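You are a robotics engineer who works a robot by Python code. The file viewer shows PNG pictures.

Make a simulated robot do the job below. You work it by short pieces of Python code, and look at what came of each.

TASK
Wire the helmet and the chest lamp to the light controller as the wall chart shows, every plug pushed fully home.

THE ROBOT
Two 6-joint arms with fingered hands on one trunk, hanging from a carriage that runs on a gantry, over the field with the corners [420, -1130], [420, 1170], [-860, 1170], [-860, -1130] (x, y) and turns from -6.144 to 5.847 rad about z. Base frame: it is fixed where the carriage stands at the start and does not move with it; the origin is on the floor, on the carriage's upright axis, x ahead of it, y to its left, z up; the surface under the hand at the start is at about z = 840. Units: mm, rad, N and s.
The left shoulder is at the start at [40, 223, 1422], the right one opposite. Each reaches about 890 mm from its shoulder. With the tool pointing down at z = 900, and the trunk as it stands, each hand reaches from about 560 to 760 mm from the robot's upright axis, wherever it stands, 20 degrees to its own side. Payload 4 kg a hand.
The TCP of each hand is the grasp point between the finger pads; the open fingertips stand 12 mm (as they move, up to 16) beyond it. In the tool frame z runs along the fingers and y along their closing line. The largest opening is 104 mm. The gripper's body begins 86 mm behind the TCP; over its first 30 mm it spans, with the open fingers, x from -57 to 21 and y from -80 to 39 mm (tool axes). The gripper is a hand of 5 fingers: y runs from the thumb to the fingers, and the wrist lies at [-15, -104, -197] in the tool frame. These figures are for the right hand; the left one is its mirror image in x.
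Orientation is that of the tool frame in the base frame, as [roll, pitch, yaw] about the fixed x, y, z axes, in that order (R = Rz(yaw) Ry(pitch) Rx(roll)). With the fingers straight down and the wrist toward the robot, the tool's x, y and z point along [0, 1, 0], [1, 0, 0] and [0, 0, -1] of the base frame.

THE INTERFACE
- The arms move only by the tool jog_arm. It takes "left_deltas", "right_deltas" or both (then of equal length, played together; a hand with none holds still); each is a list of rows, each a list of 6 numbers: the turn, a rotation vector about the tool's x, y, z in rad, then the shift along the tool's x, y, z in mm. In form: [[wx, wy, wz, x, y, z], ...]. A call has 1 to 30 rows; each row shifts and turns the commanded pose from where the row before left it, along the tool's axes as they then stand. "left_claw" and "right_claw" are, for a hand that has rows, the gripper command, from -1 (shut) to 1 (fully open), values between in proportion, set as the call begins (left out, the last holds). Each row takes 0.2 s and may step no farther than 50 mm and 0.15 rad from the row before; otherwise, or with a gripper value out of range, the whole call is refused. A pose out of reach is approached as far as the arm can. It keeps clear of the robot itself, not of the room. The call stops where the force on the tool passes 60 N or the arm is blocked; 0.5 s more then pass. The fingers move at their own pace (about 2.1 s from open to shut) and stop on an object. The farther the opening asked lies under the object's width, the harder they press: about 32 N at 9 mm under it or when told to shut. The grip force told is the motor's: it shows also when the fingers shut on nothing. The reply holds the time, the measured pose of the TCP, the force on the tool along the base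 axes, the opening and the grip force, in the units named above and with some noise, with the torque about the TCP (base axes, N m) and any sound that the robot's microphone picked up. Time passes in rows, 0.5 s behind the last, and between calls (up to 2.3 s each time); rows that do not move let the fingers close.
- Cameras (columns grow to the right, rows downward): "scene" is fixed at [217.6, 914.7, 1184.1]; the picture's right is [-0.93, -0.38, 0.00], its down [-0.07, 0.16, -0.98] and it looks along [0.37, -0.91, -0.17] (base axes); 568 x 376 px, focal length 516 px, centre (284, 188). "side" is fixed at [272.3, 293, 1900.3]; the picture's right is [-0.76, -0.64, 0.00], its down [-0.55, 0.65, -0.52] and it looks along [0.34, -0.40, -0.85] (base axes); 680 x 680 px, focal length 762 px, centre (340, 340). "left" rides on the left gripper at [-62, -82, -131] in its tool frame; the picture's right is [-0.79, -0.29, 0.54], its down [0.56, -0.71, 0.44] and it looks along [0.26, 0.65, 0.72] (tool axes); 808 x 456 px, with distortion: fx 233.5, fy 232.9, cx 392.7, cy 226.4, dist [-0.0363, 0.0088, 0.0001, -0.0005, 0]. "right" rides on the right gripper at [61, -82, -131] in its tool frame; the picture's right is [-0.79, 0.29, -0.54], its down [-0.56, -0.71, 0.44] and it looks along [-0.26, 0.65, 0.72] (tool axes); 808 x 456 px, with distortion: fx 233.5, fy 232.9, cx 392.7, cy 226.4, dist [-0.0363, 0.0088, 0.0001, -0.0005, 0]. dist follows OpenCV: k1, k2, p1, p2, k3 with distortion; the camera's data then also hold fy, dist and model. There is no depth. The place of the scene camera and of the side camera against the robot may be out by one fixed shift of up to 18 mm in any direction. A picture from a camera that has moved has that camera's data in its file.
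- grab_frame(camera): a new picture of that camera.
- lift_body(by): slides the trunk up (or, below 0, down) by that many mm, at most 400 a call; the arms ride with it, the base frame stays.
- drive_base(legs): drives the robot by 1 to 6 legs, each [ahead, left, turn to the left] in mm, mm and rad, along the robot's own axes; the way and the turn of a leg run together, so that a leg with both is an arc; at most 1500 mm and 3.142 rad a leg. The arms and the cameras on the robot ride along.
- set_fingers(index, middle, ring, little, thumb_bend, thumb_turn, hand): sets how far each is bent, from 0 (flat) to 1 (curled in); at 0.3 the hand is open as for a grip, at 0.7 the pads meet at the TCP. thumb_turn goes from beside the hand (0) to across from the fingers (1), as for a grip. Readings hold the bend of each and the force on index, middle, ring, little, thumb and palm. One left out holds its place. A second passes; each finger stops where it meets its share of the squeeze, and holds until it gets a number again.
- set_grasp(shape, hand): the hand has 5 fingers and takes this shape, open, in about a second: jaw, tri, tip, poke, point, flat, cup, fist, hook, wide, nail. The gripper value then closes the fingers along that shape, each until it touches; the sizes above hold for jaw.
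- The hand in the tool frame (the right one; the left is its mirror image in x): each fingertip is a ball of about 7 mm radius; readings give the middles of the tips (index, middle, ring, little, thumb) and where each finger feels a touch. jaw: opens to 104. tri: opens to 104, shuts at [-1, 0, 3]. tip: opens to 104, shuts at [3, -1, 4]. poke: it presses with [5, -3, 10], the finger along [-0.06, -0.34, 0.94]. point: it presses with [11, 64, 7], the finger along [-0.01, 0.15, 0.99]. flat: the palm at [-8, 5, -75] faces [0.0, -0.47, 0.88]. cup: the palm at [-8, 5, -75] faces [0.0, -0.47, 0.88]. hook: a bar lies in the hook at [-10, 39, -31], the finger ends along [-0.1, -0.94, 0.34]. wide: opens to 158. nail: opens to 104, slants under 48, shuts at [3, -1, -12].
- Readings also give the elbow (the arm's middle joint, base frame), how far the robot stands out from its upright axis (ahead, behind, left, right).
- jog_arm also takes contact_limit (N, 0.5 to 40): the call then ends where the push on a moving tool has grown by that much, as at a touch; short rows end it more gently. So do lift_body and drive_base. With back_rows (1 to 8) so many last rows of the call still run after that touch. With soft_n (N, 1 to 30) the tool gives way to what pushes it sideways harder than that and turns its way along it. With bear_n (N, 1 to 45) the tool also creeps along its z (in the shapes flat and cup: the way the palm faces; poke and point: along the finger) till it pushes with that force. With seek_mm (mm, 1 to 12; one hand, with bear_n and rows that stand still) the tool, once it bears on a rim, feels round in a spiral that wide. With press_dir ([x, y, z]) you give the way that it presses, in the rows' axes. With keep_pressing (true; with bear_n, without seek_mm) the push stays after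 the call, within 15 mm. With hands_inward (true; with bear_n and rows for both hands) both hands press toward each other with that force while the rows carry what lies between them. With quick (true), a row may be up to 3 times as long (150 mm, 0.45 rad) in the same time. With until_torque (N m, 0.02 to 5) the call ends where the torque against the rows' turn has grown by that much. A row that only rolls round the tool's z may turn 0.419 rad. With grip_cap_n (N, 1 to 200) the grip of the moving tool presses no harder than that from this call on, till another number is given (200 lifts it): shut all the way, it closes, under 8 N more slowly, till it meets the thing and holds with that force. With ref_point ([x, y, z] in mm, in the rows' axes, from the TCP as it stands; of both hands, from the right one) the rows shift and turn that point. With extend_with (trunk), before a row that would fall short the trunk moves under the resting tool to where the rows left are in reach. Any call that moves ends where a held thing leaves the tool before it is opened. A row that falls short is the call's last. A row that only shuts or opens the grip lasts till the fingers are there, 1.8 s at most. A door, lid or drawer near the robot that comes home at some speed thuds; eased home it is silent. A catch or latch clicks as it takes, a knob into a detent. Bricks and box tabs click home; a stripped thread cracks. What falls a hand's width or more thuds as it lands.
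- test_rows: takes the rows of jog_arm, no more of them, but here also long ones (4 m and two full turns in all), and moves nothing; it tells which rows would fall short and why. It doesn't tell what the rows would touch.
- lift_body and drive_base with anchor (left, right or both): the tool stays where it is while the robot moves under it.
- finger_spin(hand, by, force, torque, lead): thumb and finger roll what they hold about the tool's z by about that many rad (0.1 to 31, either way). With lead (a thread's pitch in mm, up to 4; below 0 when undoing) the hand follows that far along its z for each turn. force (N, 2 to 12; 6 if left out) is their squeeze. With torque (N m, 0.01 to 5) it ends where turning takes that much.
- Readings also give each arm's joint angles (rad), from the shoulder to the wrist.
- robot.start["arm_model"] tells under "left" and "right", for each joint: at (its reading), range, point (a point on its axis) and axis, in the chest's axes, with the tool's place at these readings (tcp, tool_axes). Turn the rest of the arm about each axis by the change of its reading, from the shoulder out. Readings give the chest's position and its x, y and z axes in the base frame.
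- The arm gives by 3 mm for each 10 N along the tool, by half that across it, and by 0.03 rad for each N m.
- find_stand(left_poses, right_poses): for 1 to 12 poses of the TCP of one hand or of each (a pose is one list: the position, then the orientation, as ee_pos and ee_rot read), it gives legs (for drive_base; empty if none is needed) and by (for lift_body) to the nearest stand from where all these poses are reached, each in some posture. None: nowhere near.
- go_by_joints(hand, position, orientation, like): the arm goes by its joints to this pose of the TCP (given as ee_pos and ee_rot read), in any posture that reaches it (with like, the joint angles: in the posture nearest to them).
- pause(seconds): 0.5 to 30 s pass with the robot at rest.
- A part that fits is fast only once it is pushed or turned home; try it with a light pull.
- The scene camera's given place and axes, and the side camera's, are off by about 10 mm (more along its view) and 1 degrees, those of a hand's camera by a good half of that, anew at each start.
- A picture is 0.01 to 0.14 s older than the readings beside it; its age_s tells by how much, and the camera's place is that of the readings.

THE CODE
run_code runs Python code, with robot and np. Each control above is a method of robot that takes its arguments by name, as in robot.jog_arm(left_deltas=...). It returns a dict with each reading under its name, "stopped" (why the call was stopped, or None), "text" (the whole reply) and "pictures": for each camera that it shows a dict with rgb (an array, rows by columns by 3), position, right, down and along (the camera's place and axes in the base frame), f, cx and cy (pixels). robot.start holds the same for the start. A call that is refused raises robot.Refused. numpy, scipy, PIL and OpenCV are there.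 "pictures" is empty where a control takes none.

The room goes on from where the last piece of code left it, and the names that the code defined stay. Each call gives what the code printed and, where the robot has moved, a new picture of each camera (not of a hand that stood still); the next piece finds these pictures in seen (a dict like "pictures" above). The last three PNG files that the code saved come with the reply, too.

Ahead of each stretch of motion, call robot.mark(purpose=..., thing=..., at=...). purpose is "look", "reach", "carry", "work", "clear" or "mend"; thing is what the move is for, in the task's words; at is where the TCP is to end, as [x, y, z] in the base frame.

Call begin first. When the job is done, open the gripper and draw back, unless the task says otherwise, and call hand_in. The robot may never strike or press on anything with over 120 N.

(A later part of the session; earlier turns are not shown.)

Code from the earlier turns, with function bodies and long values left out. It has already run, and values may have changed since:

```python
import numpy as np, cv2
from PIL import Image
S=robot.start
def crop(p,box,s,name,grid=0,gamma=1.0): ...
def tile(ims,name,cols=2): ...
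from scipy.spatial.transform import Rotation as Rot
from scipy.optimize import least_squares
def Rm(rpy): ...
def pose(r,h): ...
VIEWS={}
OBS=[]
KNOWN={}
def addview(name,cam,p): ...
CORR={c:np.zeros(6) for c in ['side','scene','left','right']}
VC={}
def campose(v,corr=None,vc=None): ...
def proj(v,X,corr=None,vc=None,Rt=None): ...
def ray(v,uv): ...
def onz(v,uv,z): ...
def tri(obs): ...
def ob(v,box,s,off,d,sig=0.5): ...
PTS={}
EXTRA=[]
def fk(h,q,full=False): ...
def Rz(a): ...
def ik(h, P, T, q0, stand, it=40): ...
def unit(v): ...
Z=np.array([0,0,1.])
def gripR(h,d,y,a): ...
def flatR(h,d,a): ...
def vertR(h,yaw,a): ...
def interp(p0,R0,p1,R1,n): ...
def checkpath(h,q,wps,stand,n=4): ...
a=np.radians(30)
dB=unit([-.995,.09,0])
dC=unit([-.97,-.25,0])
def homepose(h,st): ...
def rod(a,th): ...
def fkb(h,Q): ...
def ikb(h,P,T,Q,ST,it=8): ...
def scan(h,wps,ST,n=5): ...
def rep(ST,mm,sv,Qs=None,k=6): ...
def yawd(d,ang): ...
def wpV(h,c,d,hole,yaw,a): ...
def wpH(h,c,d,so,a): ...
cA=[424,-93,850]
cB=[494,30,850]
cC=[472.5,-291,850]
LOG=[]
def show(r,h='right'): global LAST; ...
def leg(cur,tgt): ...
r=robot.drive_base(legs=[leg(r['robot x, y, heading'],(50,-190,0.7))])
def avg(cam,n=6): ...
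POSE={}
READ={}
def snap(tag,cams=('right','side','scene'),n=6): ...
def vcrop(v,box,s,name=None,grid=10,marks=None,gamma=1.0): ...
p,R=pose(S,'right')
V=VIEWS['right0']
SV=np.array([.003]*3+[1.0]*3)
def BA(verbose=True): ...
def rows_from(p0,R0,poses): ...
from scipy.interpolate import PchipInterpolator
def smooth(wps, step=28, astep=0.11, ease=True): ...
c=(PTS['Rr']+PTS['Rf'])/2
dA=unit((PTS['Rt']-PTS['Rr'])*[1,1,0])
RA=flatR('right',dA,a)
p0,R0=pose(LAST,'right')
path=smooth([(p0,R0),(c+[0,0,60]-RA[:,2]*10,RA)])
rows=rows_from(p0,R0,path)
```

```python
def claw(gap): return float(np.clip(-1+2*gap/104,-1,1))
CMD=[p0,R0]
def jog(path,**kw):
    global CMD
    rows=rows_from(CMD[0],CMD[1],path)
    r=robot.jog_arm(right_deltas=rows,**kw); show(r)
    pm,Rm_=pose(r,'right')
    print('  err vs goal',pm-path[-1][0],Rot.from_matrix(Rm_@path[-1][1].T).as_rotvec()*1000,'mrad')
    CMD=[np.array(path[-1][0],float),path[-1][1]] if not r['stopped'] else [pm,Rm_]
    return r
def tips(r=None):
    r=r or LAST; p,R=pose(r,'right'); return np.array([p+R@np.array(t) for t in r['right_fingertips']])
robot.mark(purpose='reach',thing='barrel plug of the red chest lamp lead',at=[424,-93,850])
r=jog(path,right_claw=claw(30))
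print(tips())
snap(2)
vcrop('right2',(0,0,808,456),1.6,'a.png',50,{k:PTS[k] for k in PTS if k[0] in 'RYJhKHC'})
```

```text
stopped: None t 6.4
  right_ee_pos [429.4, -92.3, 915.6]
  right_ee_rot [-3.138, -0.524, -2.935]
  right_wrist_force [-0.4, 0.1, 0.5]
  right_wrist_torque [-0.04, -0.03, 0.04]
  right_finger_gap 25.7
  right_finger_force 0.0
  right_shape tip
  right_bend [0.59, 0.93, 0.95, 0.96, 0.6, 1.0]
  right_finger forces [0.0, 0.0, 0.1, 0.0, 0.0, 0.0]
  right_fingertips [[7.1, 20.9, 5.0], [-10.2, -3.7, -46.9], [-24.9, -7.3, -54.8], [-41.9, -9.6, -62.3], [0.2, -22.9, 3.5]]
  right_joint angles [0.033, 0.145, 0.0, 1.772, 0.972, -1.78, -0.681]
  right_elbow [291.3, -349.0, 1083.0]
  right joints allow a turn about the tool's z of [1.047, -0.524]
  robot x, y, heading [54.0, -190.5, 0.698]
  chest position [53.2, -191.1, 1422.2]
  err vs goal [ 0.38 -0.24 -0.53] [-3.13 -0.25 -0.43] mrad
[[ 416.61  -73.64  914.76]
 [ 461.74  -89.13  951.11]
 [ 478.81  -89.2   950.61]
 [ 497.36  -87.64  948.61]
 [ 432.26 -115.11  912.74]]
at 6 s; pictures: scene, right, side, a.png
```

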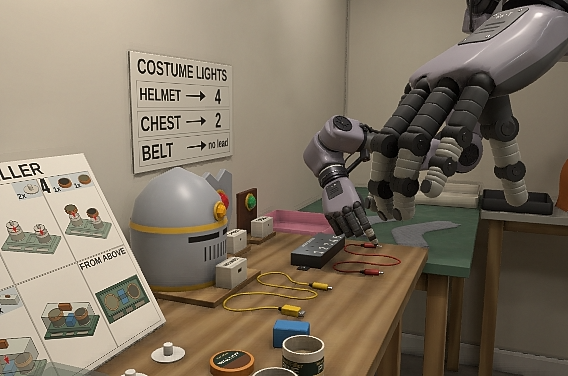

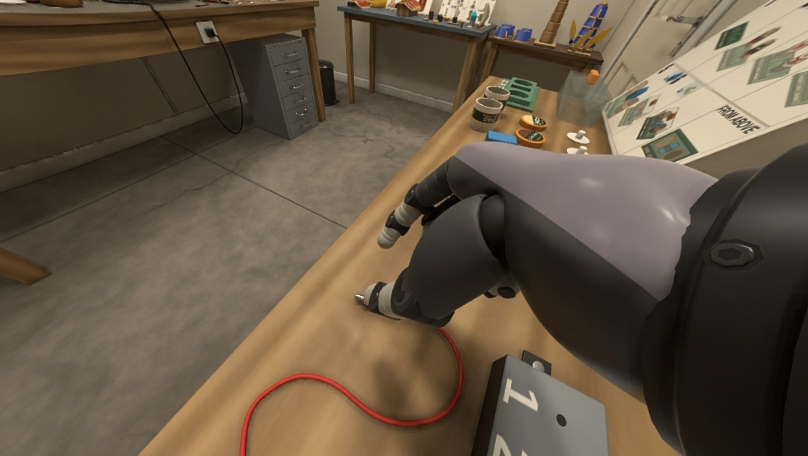

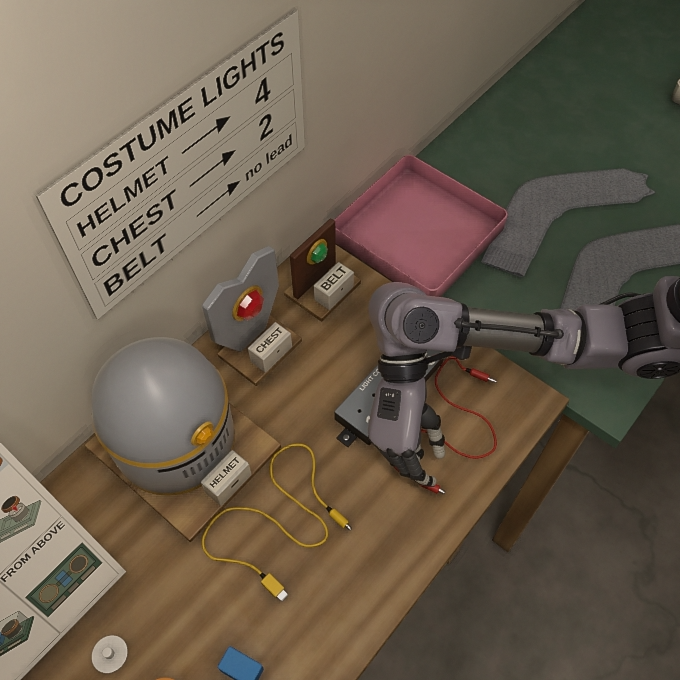

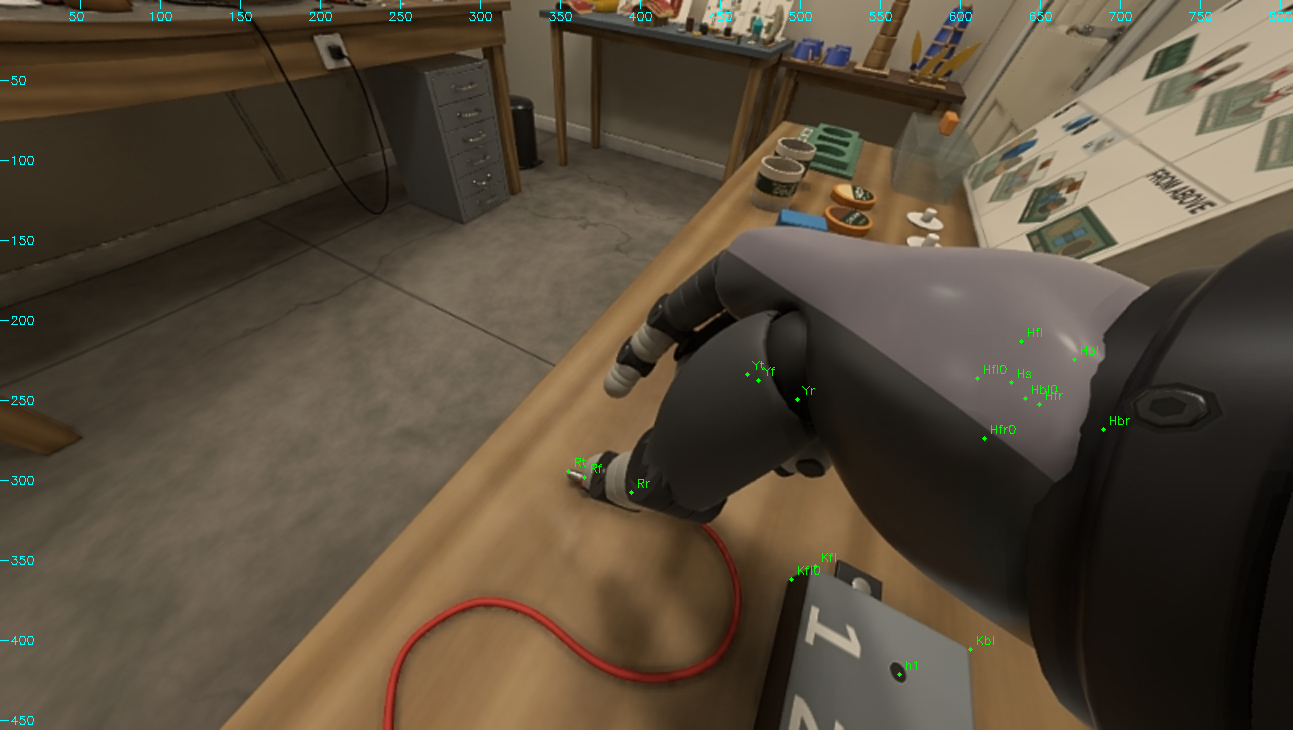

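```python
mk={k[-1]:KNOWN[k] for k in KNOWN if k.startswith('right2')}
vcrop('scene2',(290,150,400,290),8,'a.png',10,{**mk,**{k:PTS[k] for k in ['Rr','Rf','Rt']}},0.7)
vcrop('right2',(330,170,470,340),6,'b.png',10,{**mk,**{k:PTS[k] for k in ['Rr','Rf','Rt']}},0.8)
vcrop('side2',(360,360,480,510),7,'c.png',10,{**mk,**{k:PTS[k] for k in ['Rr','Rf','Rt']}},0.8)
```

```text
at 6 s; pictures: a.png, b.png, c.png
```

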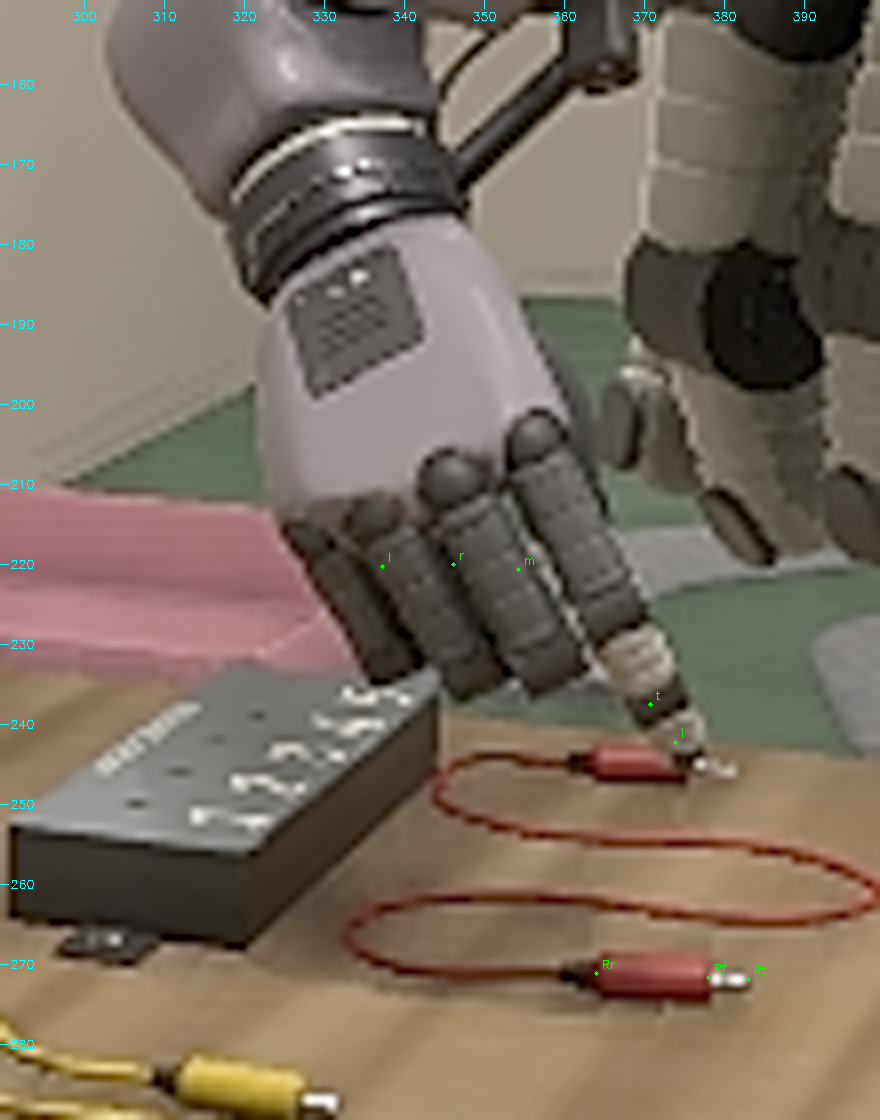

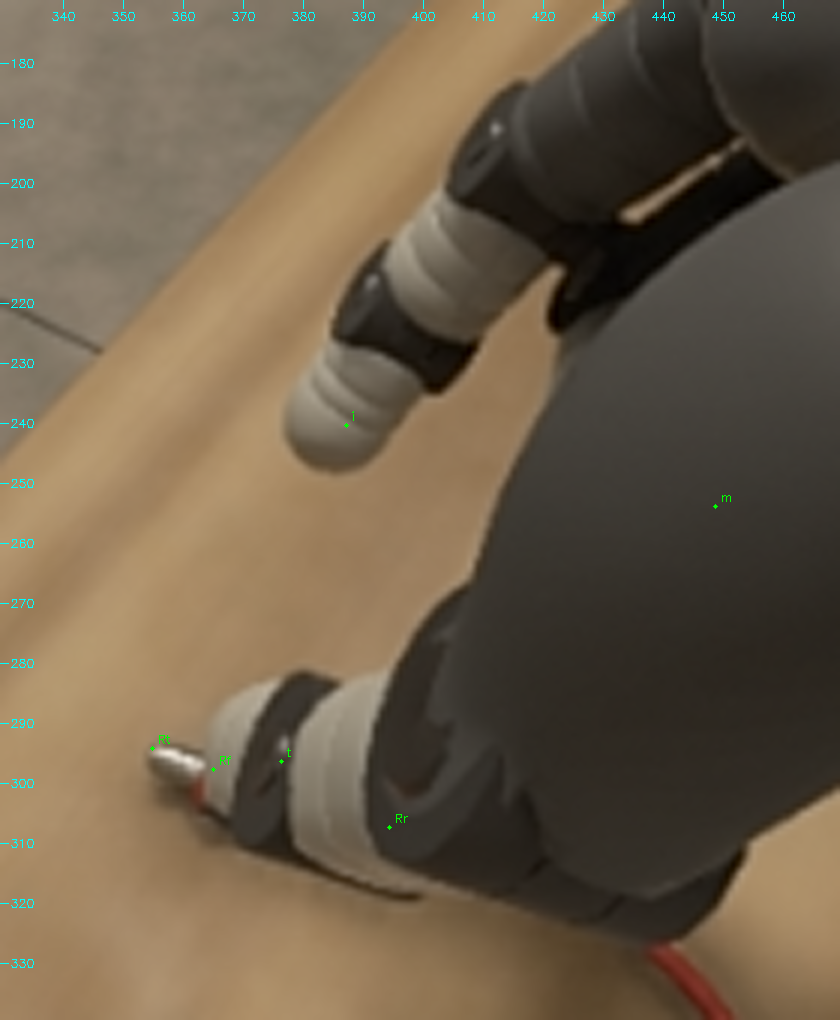

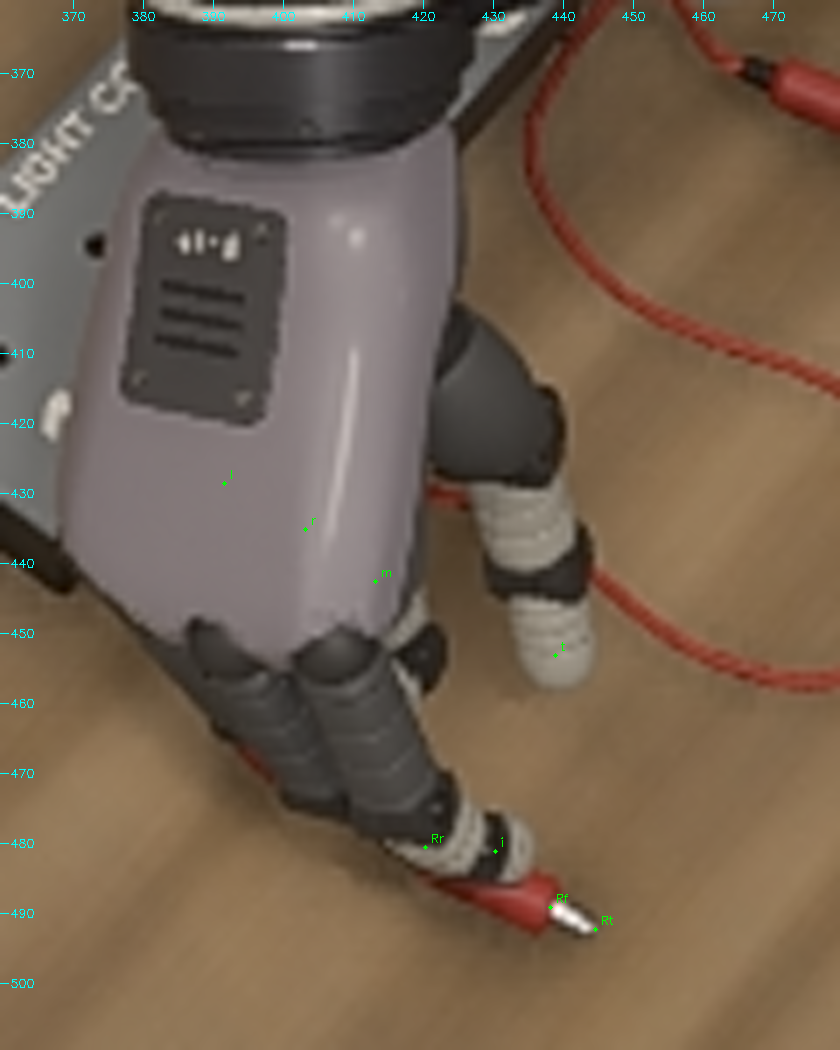

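```python
yp=unit([6.3,26,1.2]); zp=unit(Z-yp*yp[2]); xp=np.cross(yp,zp); Bm=np.array([xp,yp,zp]).T
PC=np.array([3.15,-0.7,3.9])
def T_of(c,Rp):   # tool pose from pinch centre and pinch frame
    R=Rp@Bm.T; return (np.array(c,float)-R@PC,R)
def stand(r=None):
    r=r or LAST; return np.array([r['chest position'][0],r['chest position'][1],r['robot x, y, heading'][2],r['chest position'][2]])
def chk(wps,n=5,st=None,q=None,pr=True):
    st=stand() if st is None else np.array(st,float); Q=np.array([LAST['right_joint angles'] if q is None else q],float)
    p0,R0=fk('right',Q[0]); p0=Rz(st[2])@p0+st[[0,1,3]]; R0=Rz(st[2])@R0
    for p1,R1 in wps:
        mm=9;sv=9;ee=0
        for p,R in interp(p0,R0,np.array(p1,float),R1,n):
            Q,e,m,s,W=ikb('right',p[None],R[None],Q,st[None],8); mm=min(mm,m[0]);sv=min(sv,s[0]);ee=max(ee,e[0])
        if pr: print(Q[0],'marg %.2f sv %.2f err %.3f'%(mm,sv,ee),'elbow',W[0,2].round(),'wrist',W[0,4].round(),'cam',(p1+R1@np.array([61,-82,-131])).round())
        p0,R0=np.array(p1,float),R1
    return Q[0]
a=np.radians(36)
for yaw in [0,0.4]:
  for cc,dd,hh in [(cA,dA,'h2'),(cB,dB,'h4')]:
    print(yaw,hh); chk([T_of(p,R) for p,R in wpV('right',cc,dd,PTS[hh],yaw,a)])
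print('C'); chk([T_of(p,R) for p,R in wpH('right',cC,dC,PTS['Cs'],a)])
ob('right2',(330,170),6,(0,0),dict(Rt=(148,757)),0.8)
vcrop('right2',(470,340,620,456),8,'a.png',10,{k:PTS[k] for k in PTS if k[0] in 'hK'})
```

```text
0 h2
[ 0.03  0.13  0.    1.56  0.91 -1.59 -0.61] marg 0.26 sv 0.43 err 0.000 elbow [ 286. -344. 1082.] wrist [ 555. -182. 1013.] cam [ 455. -159. 1001.]
[ 0.    0.16  0.    1.81  0.96 -1.72 -0.42] marg 0.29 sv 0.44 err 0.000 elbow [ 287. -359. 1083.] wrist [ 555. -182. 1083.] cam [ 455. -159. 1071.]
[-0.44 -0.02  0.    1.97  0.07 -0.31 -1.07] marg 0.37 sv 0.26 err 0.000 elbow [ 133. -408. 1098.] wrist [ 409. -260. 1050.] cam [ 420. -217.  956.]
[-0.4  -0.01  0.    1.78  0.14 -0.16 -1.13] marg 0.39 sv 0.14 err 0.000 elbow [ 142. -402. 1094.] wrist [ 409. -260.  997.] cam [ 420. -217.  903.]
0 h4
[ 0.3   0.01  0.    1.21  0.78 -1.33 -0.44] marg 0.30 sv 0.33 err 0.000 elbow [ 330. -254. 1103.] wrist [ 593.  -93. 1013.] cam [ 504.  -43. 1001.]
[ 0.27  0.01  0.    1.49  0.75 -1.5  -0.28] marg 0.41 sv 0.35 err 0.000 elbow [ 321. -262. 1098.] wrist [ 593.  -93. 1083.] cam [ 504.  -43. 1071.]
[-0.58  0.21  0.    1.93 -0.23 -0.13 -0.55] marg 0.42 sv 0.05 err 0.000 elbow [ 151. -494. 1125.] wrist [ 409. -330. 1050.] cam [ 421. -287.  956.]
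[-0.53  0.16  0.    1.76 -0.08 -0.01 -0.75] marg 0.56 sv 0.00 err 0.013 elbow [ 151. -471. 1113.] wrist [ 408. -329.  996.] cam [ 421. -287.  903.]
0.4 h2
[ 0.03  0.13  0.    1.56  0.91 -1.59 -0.61] marg 0.26 sv 0.43 err 0.000 elbow [ 286. -344. 1082.] wrist [ 555. -182. 1013.] cam [ 455. -159. 1001.]
[ 0.    0.16  0.    1.81  0.96 -1.72 -0.42] marg 0.29 sv 0.44 err 0.000 elbow [ 287. -359. 1083.] wrist [ 555. -182. 1083.] cam [ 455. -159. 1071.]
[-0.46  0.38  0.    2.04  0.98 -0.4  -1.66] marg 0.39 sv 0.20 err 0.000 elbow [ 221. -509. 1123.] wrist [ 466. -314. 1050.] cam [ 460. -270.  956.]
[-0.41  0.36  0.    1.87  1.26 -0.37 -1.98] marg 0.51 sv 0.15 err 0.000 elbow [ 226. -494. 1115.] wrist [ 466. -314.  997.] cam [ 460. -270.  903.]
0.4 h4
[ 0.3   0.01  0.    1.21  0.78 -1.33 -0.44] marg 0.30 sv 0.33 err 0.000 elbow [ 330. -254. 1103.] wrist [ 593.  -93. 1013.] cam [ 504.  -43. 1001.]
[ 0.27  0.01  0.    1.49  0.75 -1.5  -0.28] marg 0.41 sv 0.35 err 0.000 elbow [ 321. -262. 1098.] wrist [ 593.  -93. 1083.] cam [ 504.  -43. 1071.]
[-0.65  0.69  0.    2.06  1.34 -0.14 -1.79] marg 0.42 sv 0.07 err 0.000 elbow [ 265. -592. 1193.] wrist [ 466. -384. 1050.] cam [ 460. -340.  956.]
[-0.55  0.66  0.    1.86  1.97 -0.23 -2.45] marg 0.49 sv 0.04 err 0.000 elbow [ 275. -572. 1174.] wrist [ 466. -384.  997.] cam [ 460. -340.  903.]
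C
[-0.18  0.63  0.    1.53  1.43 -1.48 -0.81] marg 0.29 sv 0.33 err 0.000 elbow [ 344. -505. 1144.] wrist [ 607. -374. 1013.] cam [ 506. -356. 1001.]
[-0.28  0.83  0.    1.78  1.59 -1.4  -0.64] marg 0.54 sv 0.29 err 0.000 elbow [ 363. -554. 1191.] wrist [ 607. -374. 1083.] cam [ 506. -356. 1071.]
[-0.47  0.32  0.    2.09 -0.04 -0.87  1.43] marg 0.42 sv 0.21 err 0.000 elbow [ 204. -497. 1117.] wrist [ 457. -308. 1117.] cam [ 500. -215. 1106.]
[ 0.43 -0.17  0.    0.91 -0.9  -1.62  2.9 ] marg 0.10 sv 0.32 err 0.000 elbow [ 320. -182. 1127.] wrist [ 561.    8. 1072.] cam [ 654.  -34. 1060.]
[ 0.62 -0.1   0.    0.51 -0.84 -1.46  3.04] marg -0.04 sv 0.18 err 0.000 elbow [ 376. -165. 1161.] wrist [ 606.    8. 1042.] cam [ 699.  -34. 1030.]
at 6 s; pictures: a.png
```

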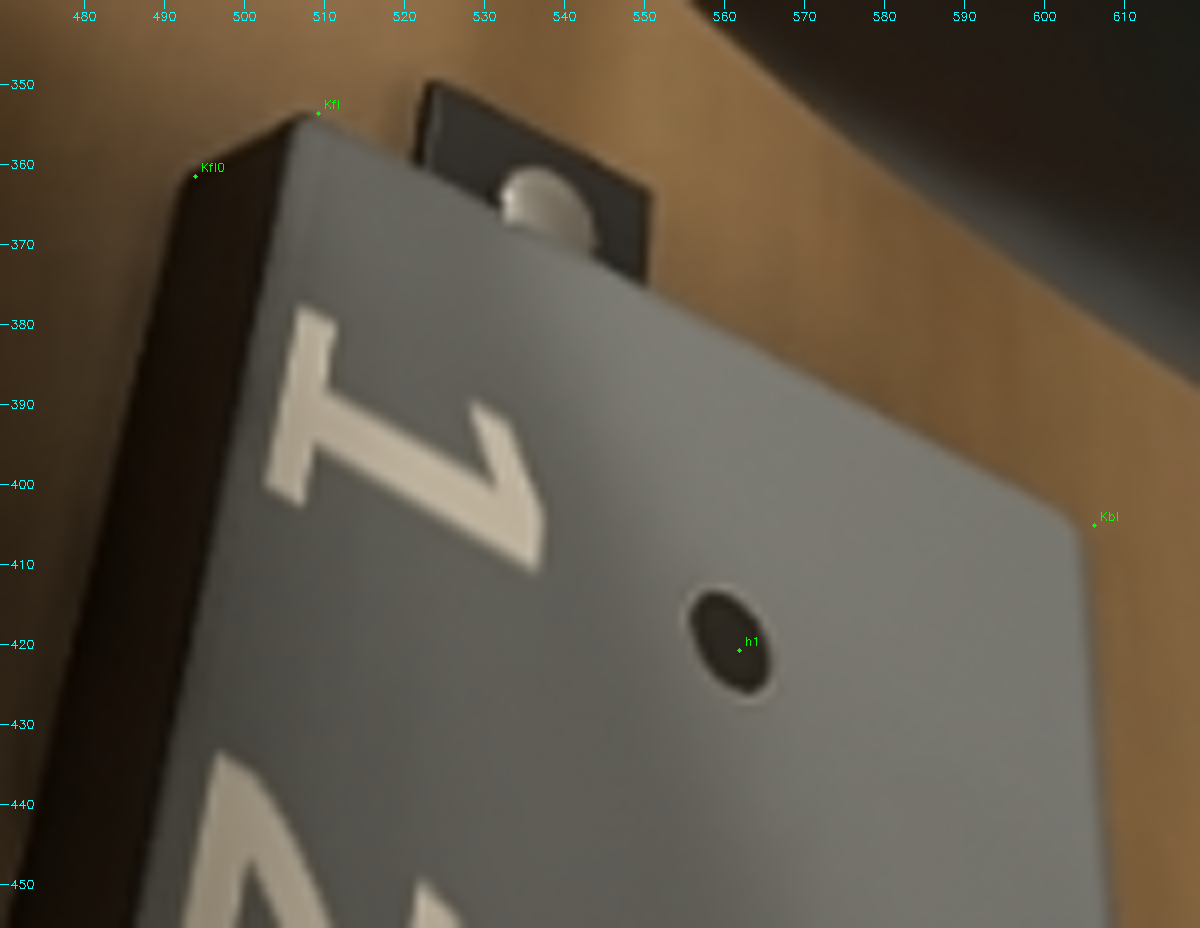

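```python
ob('right2',(470,340),8,(0,0),dict(h1=(730,643)),0.3)
ob('right2',(470,340),8,(0,0),dict(Kfl=(301,111),Kbl=(1080,521),Kfl0=(181,178)),0.8)
ob('right2',(330,170),6,(0,0),dict(right2i=(335,422)),1.2)
ob('side2',(360,360),7,(0,0),dict(right2t=(555,651)),0.8)
ob('scene2',(290,150),8,(0,0),dict(right2i=(678,735)),0.8)
BA()
for k in ['Rr','Rf','Rt','h2','h4','Cs','Hs','Kfl0']: print(k,PTS[k])
for yaw in [-0.6,-0.3,0,0.2,0.4,0.6,0.8,1.0]:
  for cc,dd,hh in [(cA,dA,'h2'),(cB,dB,'h4')]:
    mm,sv,Qs=scan('right',[T_of(p,R) for p,R in wpV('right',cc,dd,PTS[hh],yaw,a)],stand()[None],6); print(yaw,hh,mm,sv,Qs[-1][0])
```

```text
side [-0.09  0.16 -0.01] [-1.02 -0.28 -3.48]
scene [ 0.76  0.11 -0.53] [ 8.16  0.   -7.18]
left [-0.21 -0.24 -0.06] [ 3.33 -1.05  5.55]
right [0.11 0.09 0.07] [3.53 7.41 3.2 ]
  right0 [-0.07  0.03 -0.05] [ 0.36  0.4  -0.13]
  left0 [-0.04 -0.04 -0.01] [ 0.19 -0.07  0.14]
  right1 [ 0.08 -0.08  0.02] [-0.6  -0.17  0.29]
  right2 [0.01 0.06 0.04] [ 0.43  0.12 -0.07]
cost 40.643030904916245 161
Rr [438.11 -90.01 846.17]
Rf [410.39 -96.01 846.87]
Rt [400.85 -98.6  846.18]
h2 [ 571.62 -145.74  869.05]
h4 [ 571.87 -215.62  868.94]
Cs [ 731.03 -105.52  878.95]
Hs [630.85  93.92 879.43]
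Kfl0 [532.25 -87.54 840.97]
-0.6 h2 [0.09] [0.2] [-0.28 -0.13  0.    1.45 -1.68 -0.56  0.8 ]
-0.6 h4 [0.2] [0.2] [-0.4   0.01  0.    1.55 -1.59 -0.54  0.85]
-0.3 h2 [0.2] [0.08] [-0.36  0.03  0.    1.52 -1.73 -0.26  0.88]
-0.3 h4 [0.32] [0.09] [-0.49  0.21  0.    1.59 -1.75 -0.29  1.1 ]
0 h2 [0.29] [0.13] [-0.4  -0.01  0.    1.78  0.14 -0.15 -1.13]
0 h4 [-9.] [0.] [-0.53  0.16  0.    1.76 -0.09 -0.01 -0.74]
0.2 h2 [0.29] [0.17] [-0.42  0.17  0.    1.87  0.78 -0.28 -1.65]
0.2 h4 [0.41] [0.09] [-0.56  0.39  0.    1.91  1.03 -0.13 -1.7 ]
0.4 h2 [0.29] [0.15] [-0.41  0.36  0.    1.87  1.26 -0.37 -1.99]
0.4 h4 [0.41] [0.04] [-0.54  0.66  0.    1.85  1.98 -0.23 -2.45]
0.6 h2 [0.29] [0.16] [-0.37  0.51  0.    1.8   1.64 -0.52 -2.27]
0.6 h4 [0.32] [0.09] [-0.49  0.75  0.    1.73  2.22 -0.47 -2.67]
0.8 h2 [0.29] [0.2] [-0.29  0.58  0.    1.69  1.83 -0.74 -2.45]
0.8 h4 [0.29] [0.19] [-0.4   0.78  0.    1.62  2.21 -0.73 -2.71]
1.0 h2 [0.29] [0.28] [-0.18  0.6   0.    1.56  1.89 -1.   -2.56]
1.0 h4 [0.26] [0.25] [-0.29  0.77  0.    1.5   2.15 -1.   -2.74]
at 6 s; pictures: none, as the robot has not moved
```

```python
c=(PTS['Rr']+PTS['Rf'])/2; dA=unit((PTS['Rf']-PTS['Rr']+PTS['Rt']-PTS['Rr'])*[1,1,0]); print(c,dA)
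RpA=flatR('right',dA,a)
g=np.array([c[0],c[1],848.0])
robot.mark(purpose='reach',thing='barrel plug of the red chest lamp lead',at=T_of(g,RpA)[0].round().tolist())
r=jog(smooth([CMD,T_of(g+[0,0,28],RpA),T_of(g+[0,0,6],RpA)],step=16,astep=0.08))
r=jog([T_of(g+[0,0,z],RpA) for z in (4,2.5,1,0,-1,-2,-3)],contact_limit=2.5)
print(tips()); print(r['text'][:400])
snap(3)
mk={k[-1]:KNOWN[k] for k in KNOWN if k.startswith('right3')}
vcrop('scene3',(310,220,410,300),10,'a.png',10,{**mk,**{k:PTS[k] for k in ['Rr','Rf','Rt']}},0.7)
vcrop('right3',(320,200,460,330),7,'b.png',10,{**mk,**{k:PTS[k] for k in ['Rr','Rf','Rt']}},0.8)
vcrop('side3',(380,430,470,520),9,'c.png',10,{**mk,**{k:PTS[k] for k in ['Rr','Rf','Rt']}},0.8)
```

```text
[424.25 -93.01 846.52] [-0.98 -0.22  0.  ]
stopped: None t 8.1
  right_ee_pos [429.7, -93.5, 855.3]
  right_ee_rot [-3.013, -0.62, 3.07]
  right_wrist_force [-0.3, -0.7, 0.5]
  right_wrist_torque [-0.01, -0.01, -0.01]
  right_finger_gap 25.7
  right_finger_force 0.0
  right_shape tip
  right_bend [0.59, 0.93, 0.95, 0.96, 0.6, 1.0]
  right_finger forces [0.0, 0.0, 0.0, 0.0, 0.0, 0.1]
  right_fingertips [[7.1, 20.9, 5.0], [-10.2, -3.7, -46.9], [-24.9, -7.3, -54.8], [-41.9, -9.6, -62.3], [0.2, -22.9, 3.5]]
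  right_joint angles [0.037, 0.129, 0.0, 1.562, 0.915, -1.613, -0.607]
  right_elbow [290.3, -346.3, 1081.5]
  right joints allow a turn about the tool's z of [1.047, -0.873]
  robot x, y, heading [54.0, -190.5, 0.698]
  chest position [53.3, -191.1, 1422.2]
  err vs goal [ 0.62 -1.33  0.05] [-1.2   1.62  1.31] mrad
stopped: stopped in row 5 (right hand): the force on the tool changed by as much as was asked; the commanded pose now lies on the row's line, as far along as the tool got t 9.5
  right_ee_pos [430.3, -93.0, 849.8]
  right_ee_rot [-3.013, -0.619, 3.07]
  right_wrist_force [-0.1, 0.4, 0.2]
  right_wrist_torque [-0.01, -0.02, 0.0]
  right_finger_gap 27.5
  right_finger_force 0.1
  right_shape tip
  right_bend [0.59, 0.93, 0.95, 0.96, 0.6, 1.0]
  right_finger forces [0.4, 0.1, 0.0, 0.0, 0.1, 0.0]
  right_fingertips [[7.2, 20.4, 4.4], [-10.2, -3.7, -46.9], [-24.9, -7.3, -54.8], [-41.9, -9.6, -62.3], [0.2, -22.9, 3.5]]
  right_touch [[2.6, 23.3, 11.6], None, None, None, None]
  right_joint angles [0.04, 0.127, 0.0, 1.543, 0.913, -1.602, -0.62]
  right_elbow [288.7, -341.4, 1081.6]
  right joints allow a turn about the tool's z of [1.047, -1.047]
  robot x, y, heading [54.0, -190.5, 0.698]
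  chest position [53.3, -191.1, 1422.1]
  stopped in row 5 (right hand) the force on the tool changed by as much as was asked; the commanded pose now lies on the row's line, as far along as the tool got
  err vs goal [ 1.22 -0.83  3.55] [-1.27  0.62  1.31] mrad
[[ 421.82  -72.67  848.29]
 [ 465.95  -93.21  882.15]
 [ 482.51  -96.96  880.38]
 [ 500.7   -99.58  876.81]
 [ 428.17 -116.07  849.48]]
time_s: 9.5
left_ee_pos: [235.6, 514.4, 1116.1]
left_ee_rot: [-3.141, 0.002, 2.268]
left_wrist_force: [-0.8, 0.2, 0.8]
left_wrist_torque: [-0.02, -0.02, 0.01]
left_finger_gap: 103.8
left_finger_force: 0.0
left_shape: jaw
left_bend: [0.3, 0.3, 0.3, 0.3, 0.3, 0.98]
left_finger forces: [0.1, 0.1, 0.0, 0.1, 0.1, 0.1]
left_fingertips: [[-10.8, 57.7, 2.5], [9.6, 59.3, 3.7], [30.9, 58.8, 0.4], [54.7, 54.
at 10 s; pictures: scene, right, side, a.png, b.png, c.png
```

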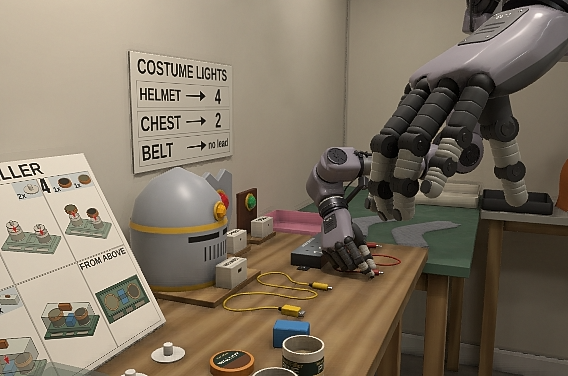

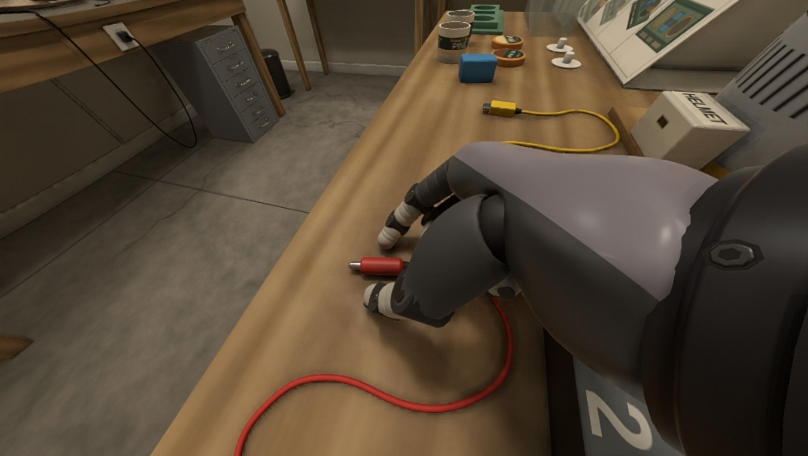

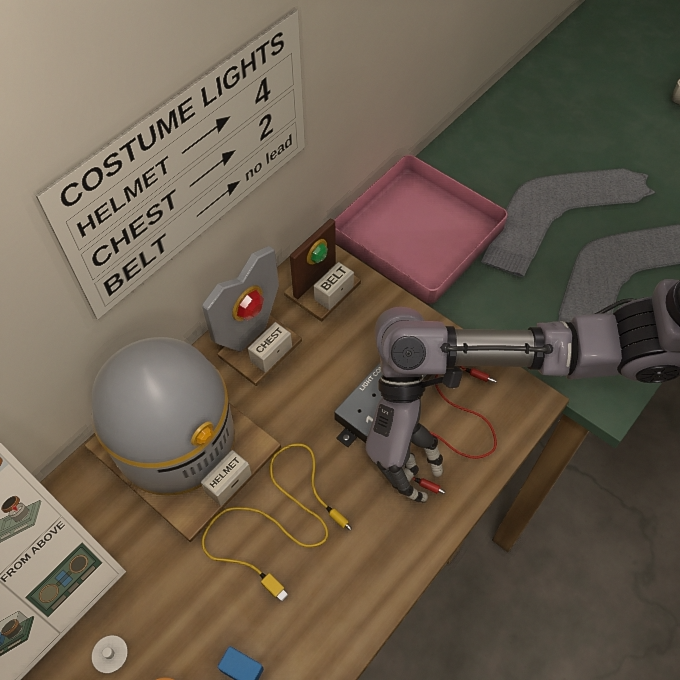

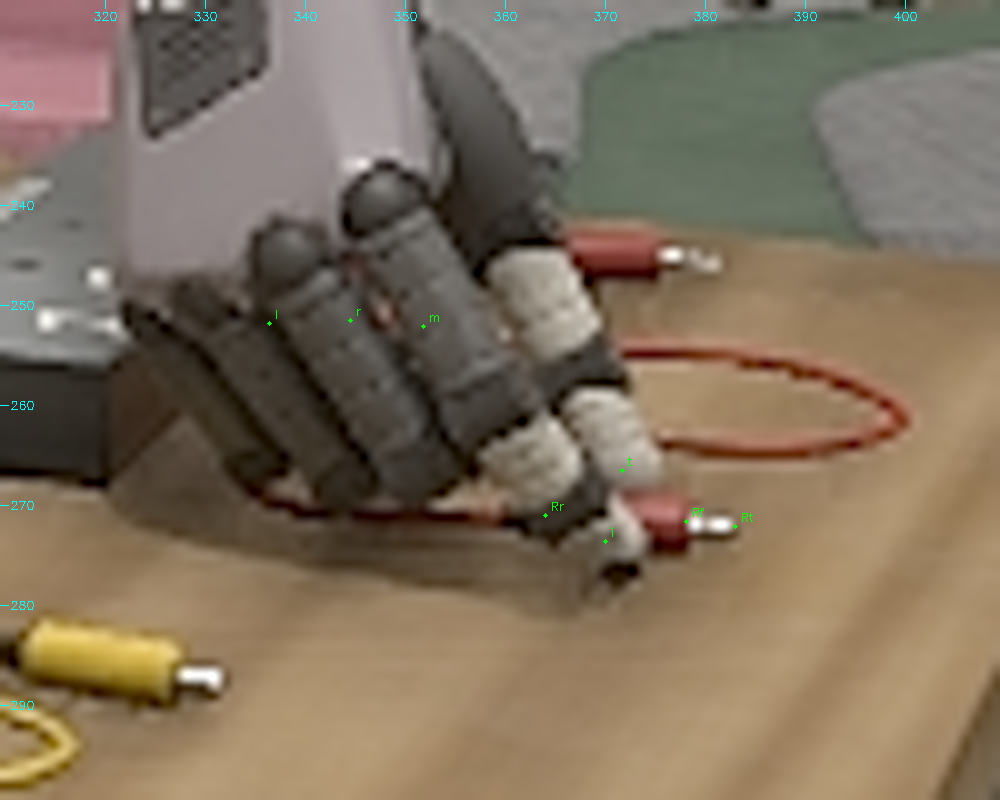

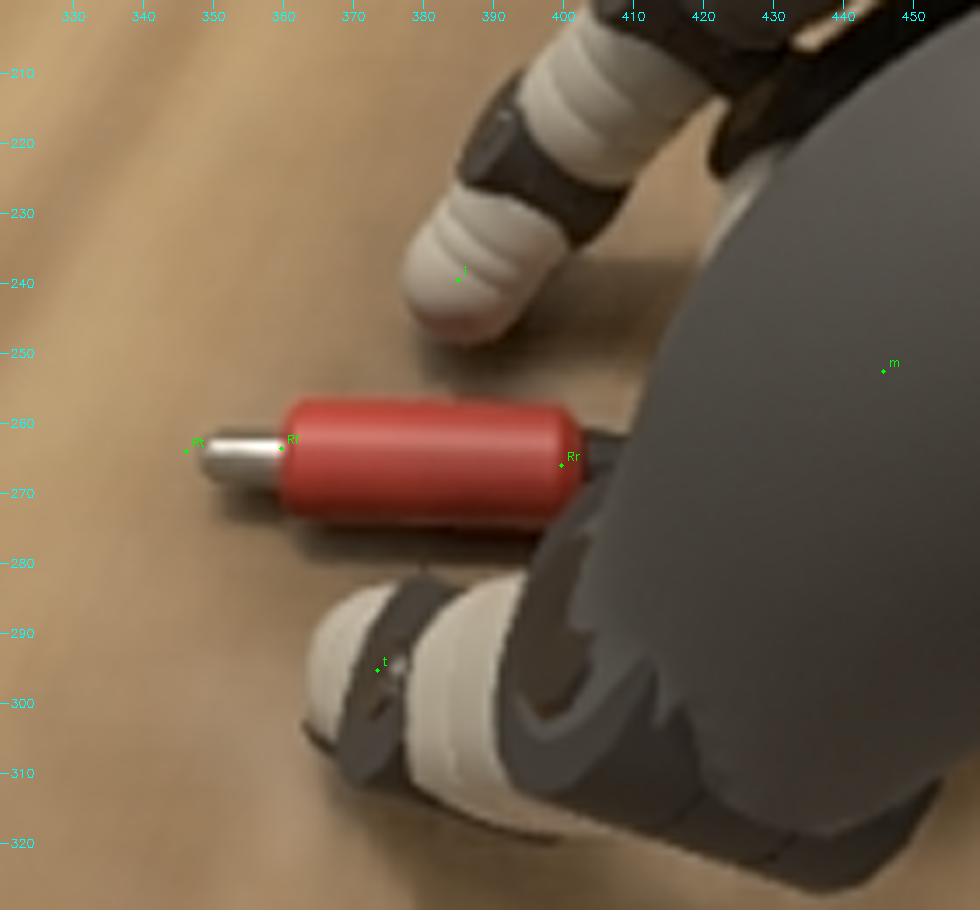

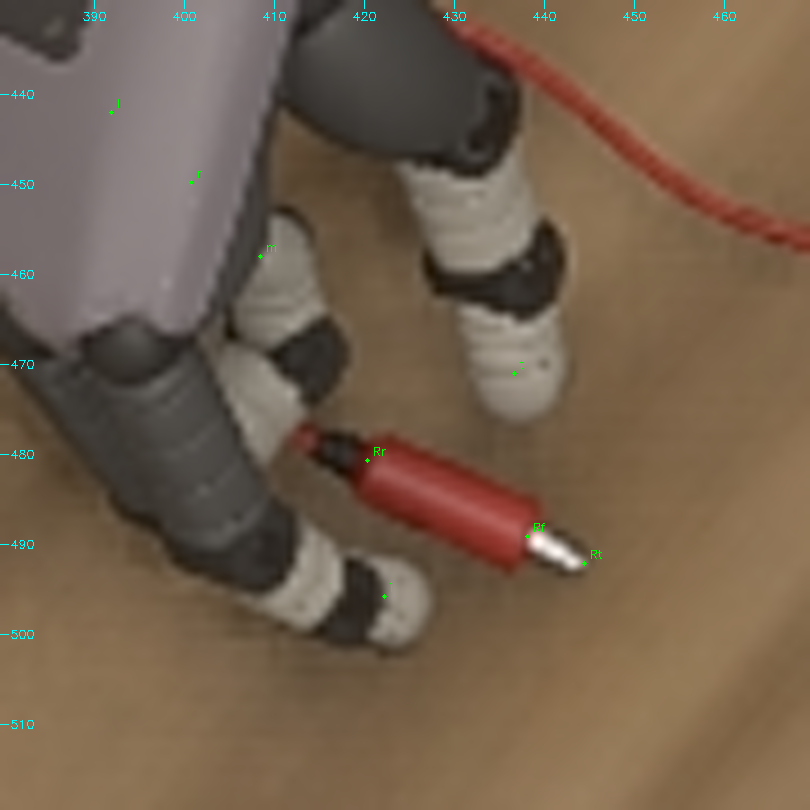

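```python
CMD=[np.array(T_of(g+[0,0,0.5],RpA)[0]),T_of(g,RpA)[1]]
robot.mark(purpose='reach',thing='barrel plug of the red chest lamp lead',at=CMD[0].round().tolist())
r=jog([T_of(g+[0,0.7,0.0],RpA)]*3,right_claw=-1,grip_cap_n=14)
print(tips())
snap(4)
def look(tag,X,w=45,extra=None,name='a.png'):
    mk={k[-1]:KNOWN[k] for k in KNOWN if k[:-1]=='right'+str(tag) and k[-1] in 'it'}; mk.update(extra or {})
    ims=[]
    for cam,ww in [('right',w),('side',30),('scene',30)]:
        v=cam+str(tag); u=proj(v,np.array(X,float)); H,W=VIEWS[v]['rgb'].shape[:2]
        x0=int(np.clip(u[0]-ww,0,W-2*ww)); y0=int(np.clip(u[1]-ww,0,H-2*ww)); b=(x0,y0,x0+2*ww,y0+2*ww)
        s=600/(2*ww); ims.append(vcrop(v,b,s,None,10,mk,0.8)); print(v,b,s)
    tile(ims,name)
look(4,g,50)
```

```text
stopped: None t 10.6
  right_ee_pos [429.8, -92.6, 850.8]
  right_ee_rot [-3.011, -0.619, 3.069]
  right_wrist_force [-0.7, -0.7, 1.9]
  right_mean force [-0.35, -0.95, 2.34]
  right_wrist_torque [-0.01, 0.04, -0.01]
  right_finger_gap 2.1
  right_finger_force 12.2
  right_shape tip
  right_bend [0.68, 0.93, 0.95, 0.96, 0.68, 1.0]
  right_finger forces [2.2, 0.0, 0.1, 0.0, 3.1, 0.0]
  right_fingertips [[6.3, 8.4, 4.6], [-10.2, -3.7, -46.9], [-24.9, -7.3, -54.8], [-41.9, -9.6, -62.3], [1.6, -11.8, 4.0]]
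  right_touch [[4.1, 4.4, 6.4], None, None, None, [-1.2, -8.9, 8.1]]
  right_joint angles [0.042, 0.126, 0.0, 1.546, 0.909, -1.606, -0.616]
  right_elbow [291.9, -337.6, 1081.9]
  right joints allow a turn about the tool's z of [1.047, -1.047]
  robot x, y, heading [54.0, -190.5, 0.698]
  chest position [53.3, -191.2, 1422.2]
  err vs goal [ 0.72 -1.13  1.55] [-2.89  0.74  1.47] mrad
[[ 421.97  -84.28  849.85]
 [ 465.45  -92.75  883.15]
 [ 482.01  -96.5   881.38]
 [ 500.2   -99.13  877.82]
 [ 426.21 -104.59  849.75]]
right4 (331, 215, 431, 315) 6.0
side4 (399, 455, 459, 515) 10.0
scene4 (341, 241, 401, 301) 10.0
at 11 s; pictures: scene, right, side, a.png
```

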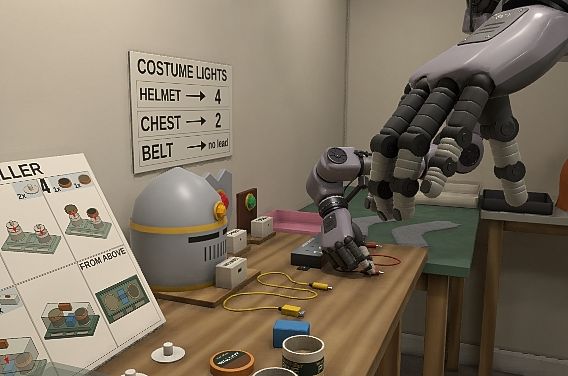

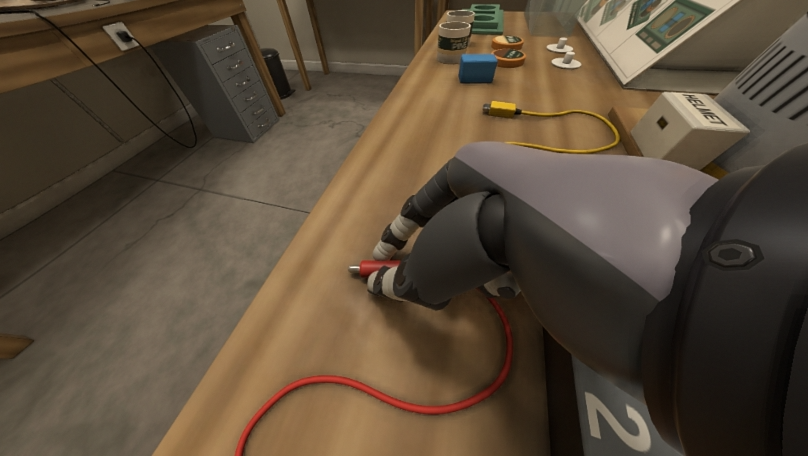

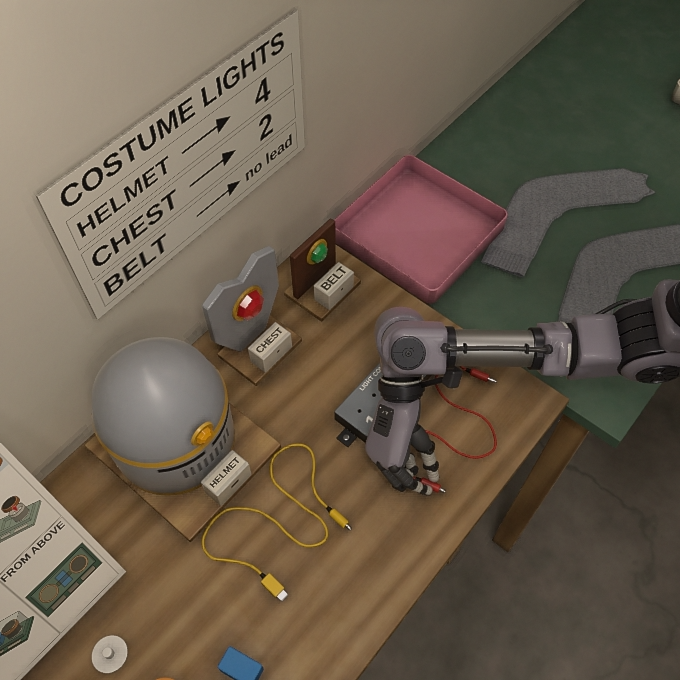

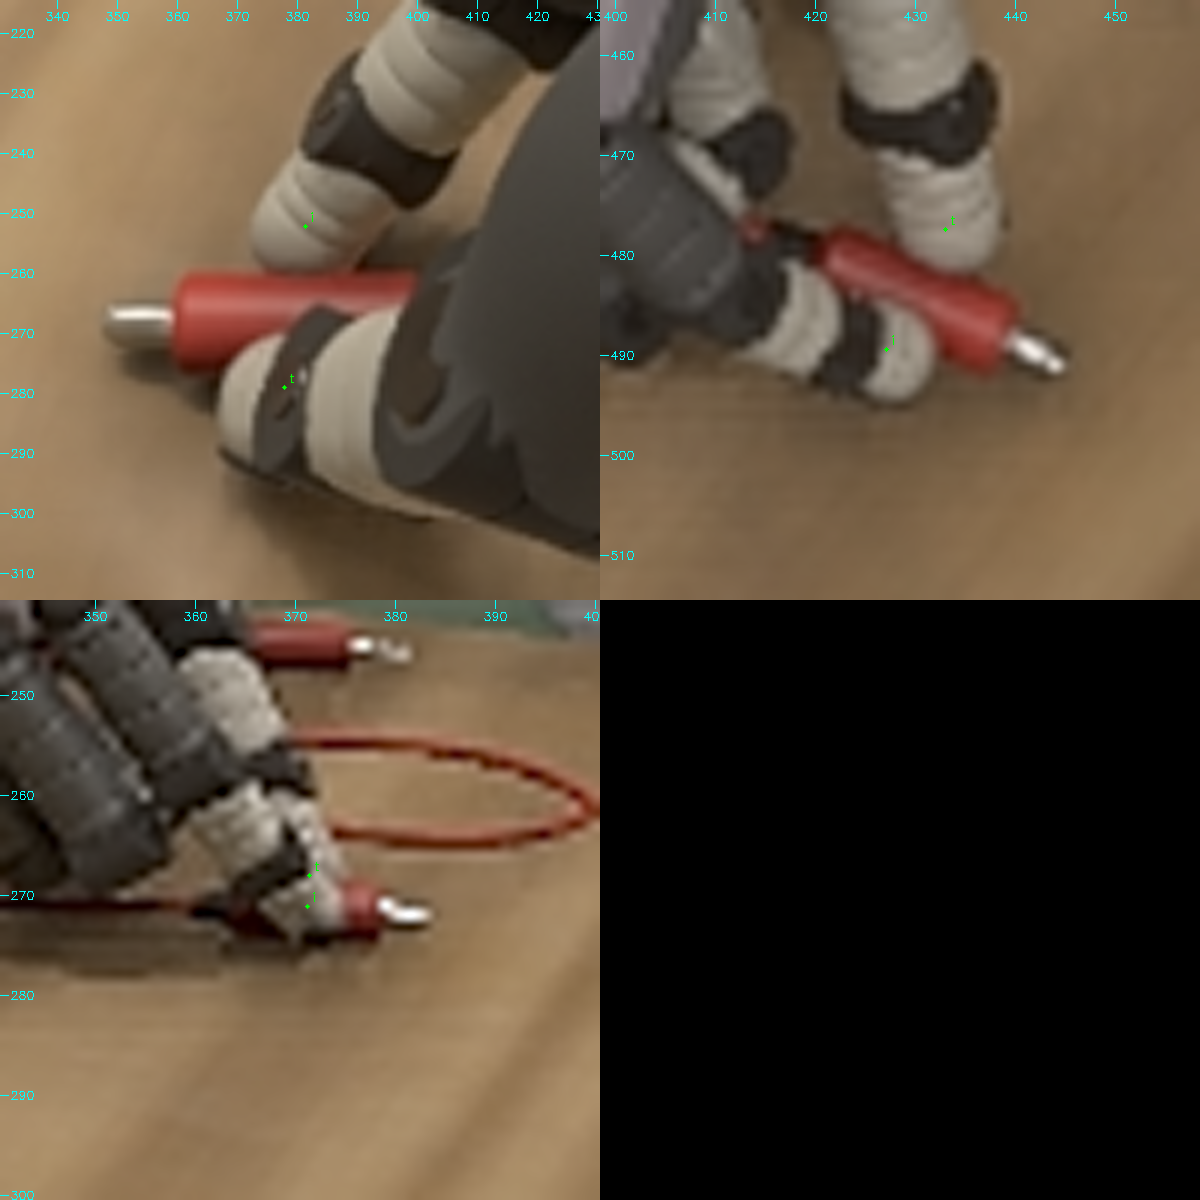

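```python
r=jog([T_of(g+[0,0.7,0.0],RpA)]*4,right_claw=-1,grip_cap_n=26)
print(tips())
snap(5); look(5,g,50)
```

```text
stopped: None t 11.7
  right_ee_pos [429.4, -92.2, 851.9]
  right_ee_rot [-3.011, -0.62, 3.069]
  right_wrist_force [-1.8, -1.8, 7.1]
  right_mean force [-1.66, -1.17, 6.17]
  right_wrist_torque [-0.08, 0.09, -0.05]
  right_finger_gap 3.0
  right_finger_force 25.4
  right_shape tip
  right_bend [0.71, 1.0, 1.0, 1.0, 0.69, 1.0]
  right_finger forces [20.4, 0.0, 0.0, 0.0, 27.6, 0.0]
  right_fingertips [[6.3, 5.8, 3.0], [-10.1, -3.2, -56.6], [-27.0, -5.8, -64.5], [-42.3, -7.6, -69.8], [-2.1, -9.3, 3.6]]
  right_touch [[4.5, 3.1, 3.4], None, None, None, [-1.8, -6.4, 5.1]]
  right_joint angles [0.042, 0.126, 0.0, 1.548, 0.911, -1.607, -0.614]
  right_elbow [285.9, -342.8, 1082.0]
  right joints allow a turn about the tool's z of [1.047, -1.047]
  robot x, y, heading [54.0, -190.5, 0.698]
  chest position [53.2, -191.2, 1422.2]
  err vs goal [ 0.32 -0.73  2.65] [-2.82  1.74  1.47] mrad
[[ 422.51  -86.33  852.52]
 [ 470.67  -90.99  892.04]
 [ 489.01  -93.88  888.87]
 [ 504.53  -96.11  884.45]
 [ 429.04 -101.89  848.76]]
right5 (331, 216, 431, 316) 6.0
side5 (399, 455, 459, 515) 10.0
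scene5 (341, 241, 401, 301) 10.0
at 12 s; pictures: scene, side, a.png
```

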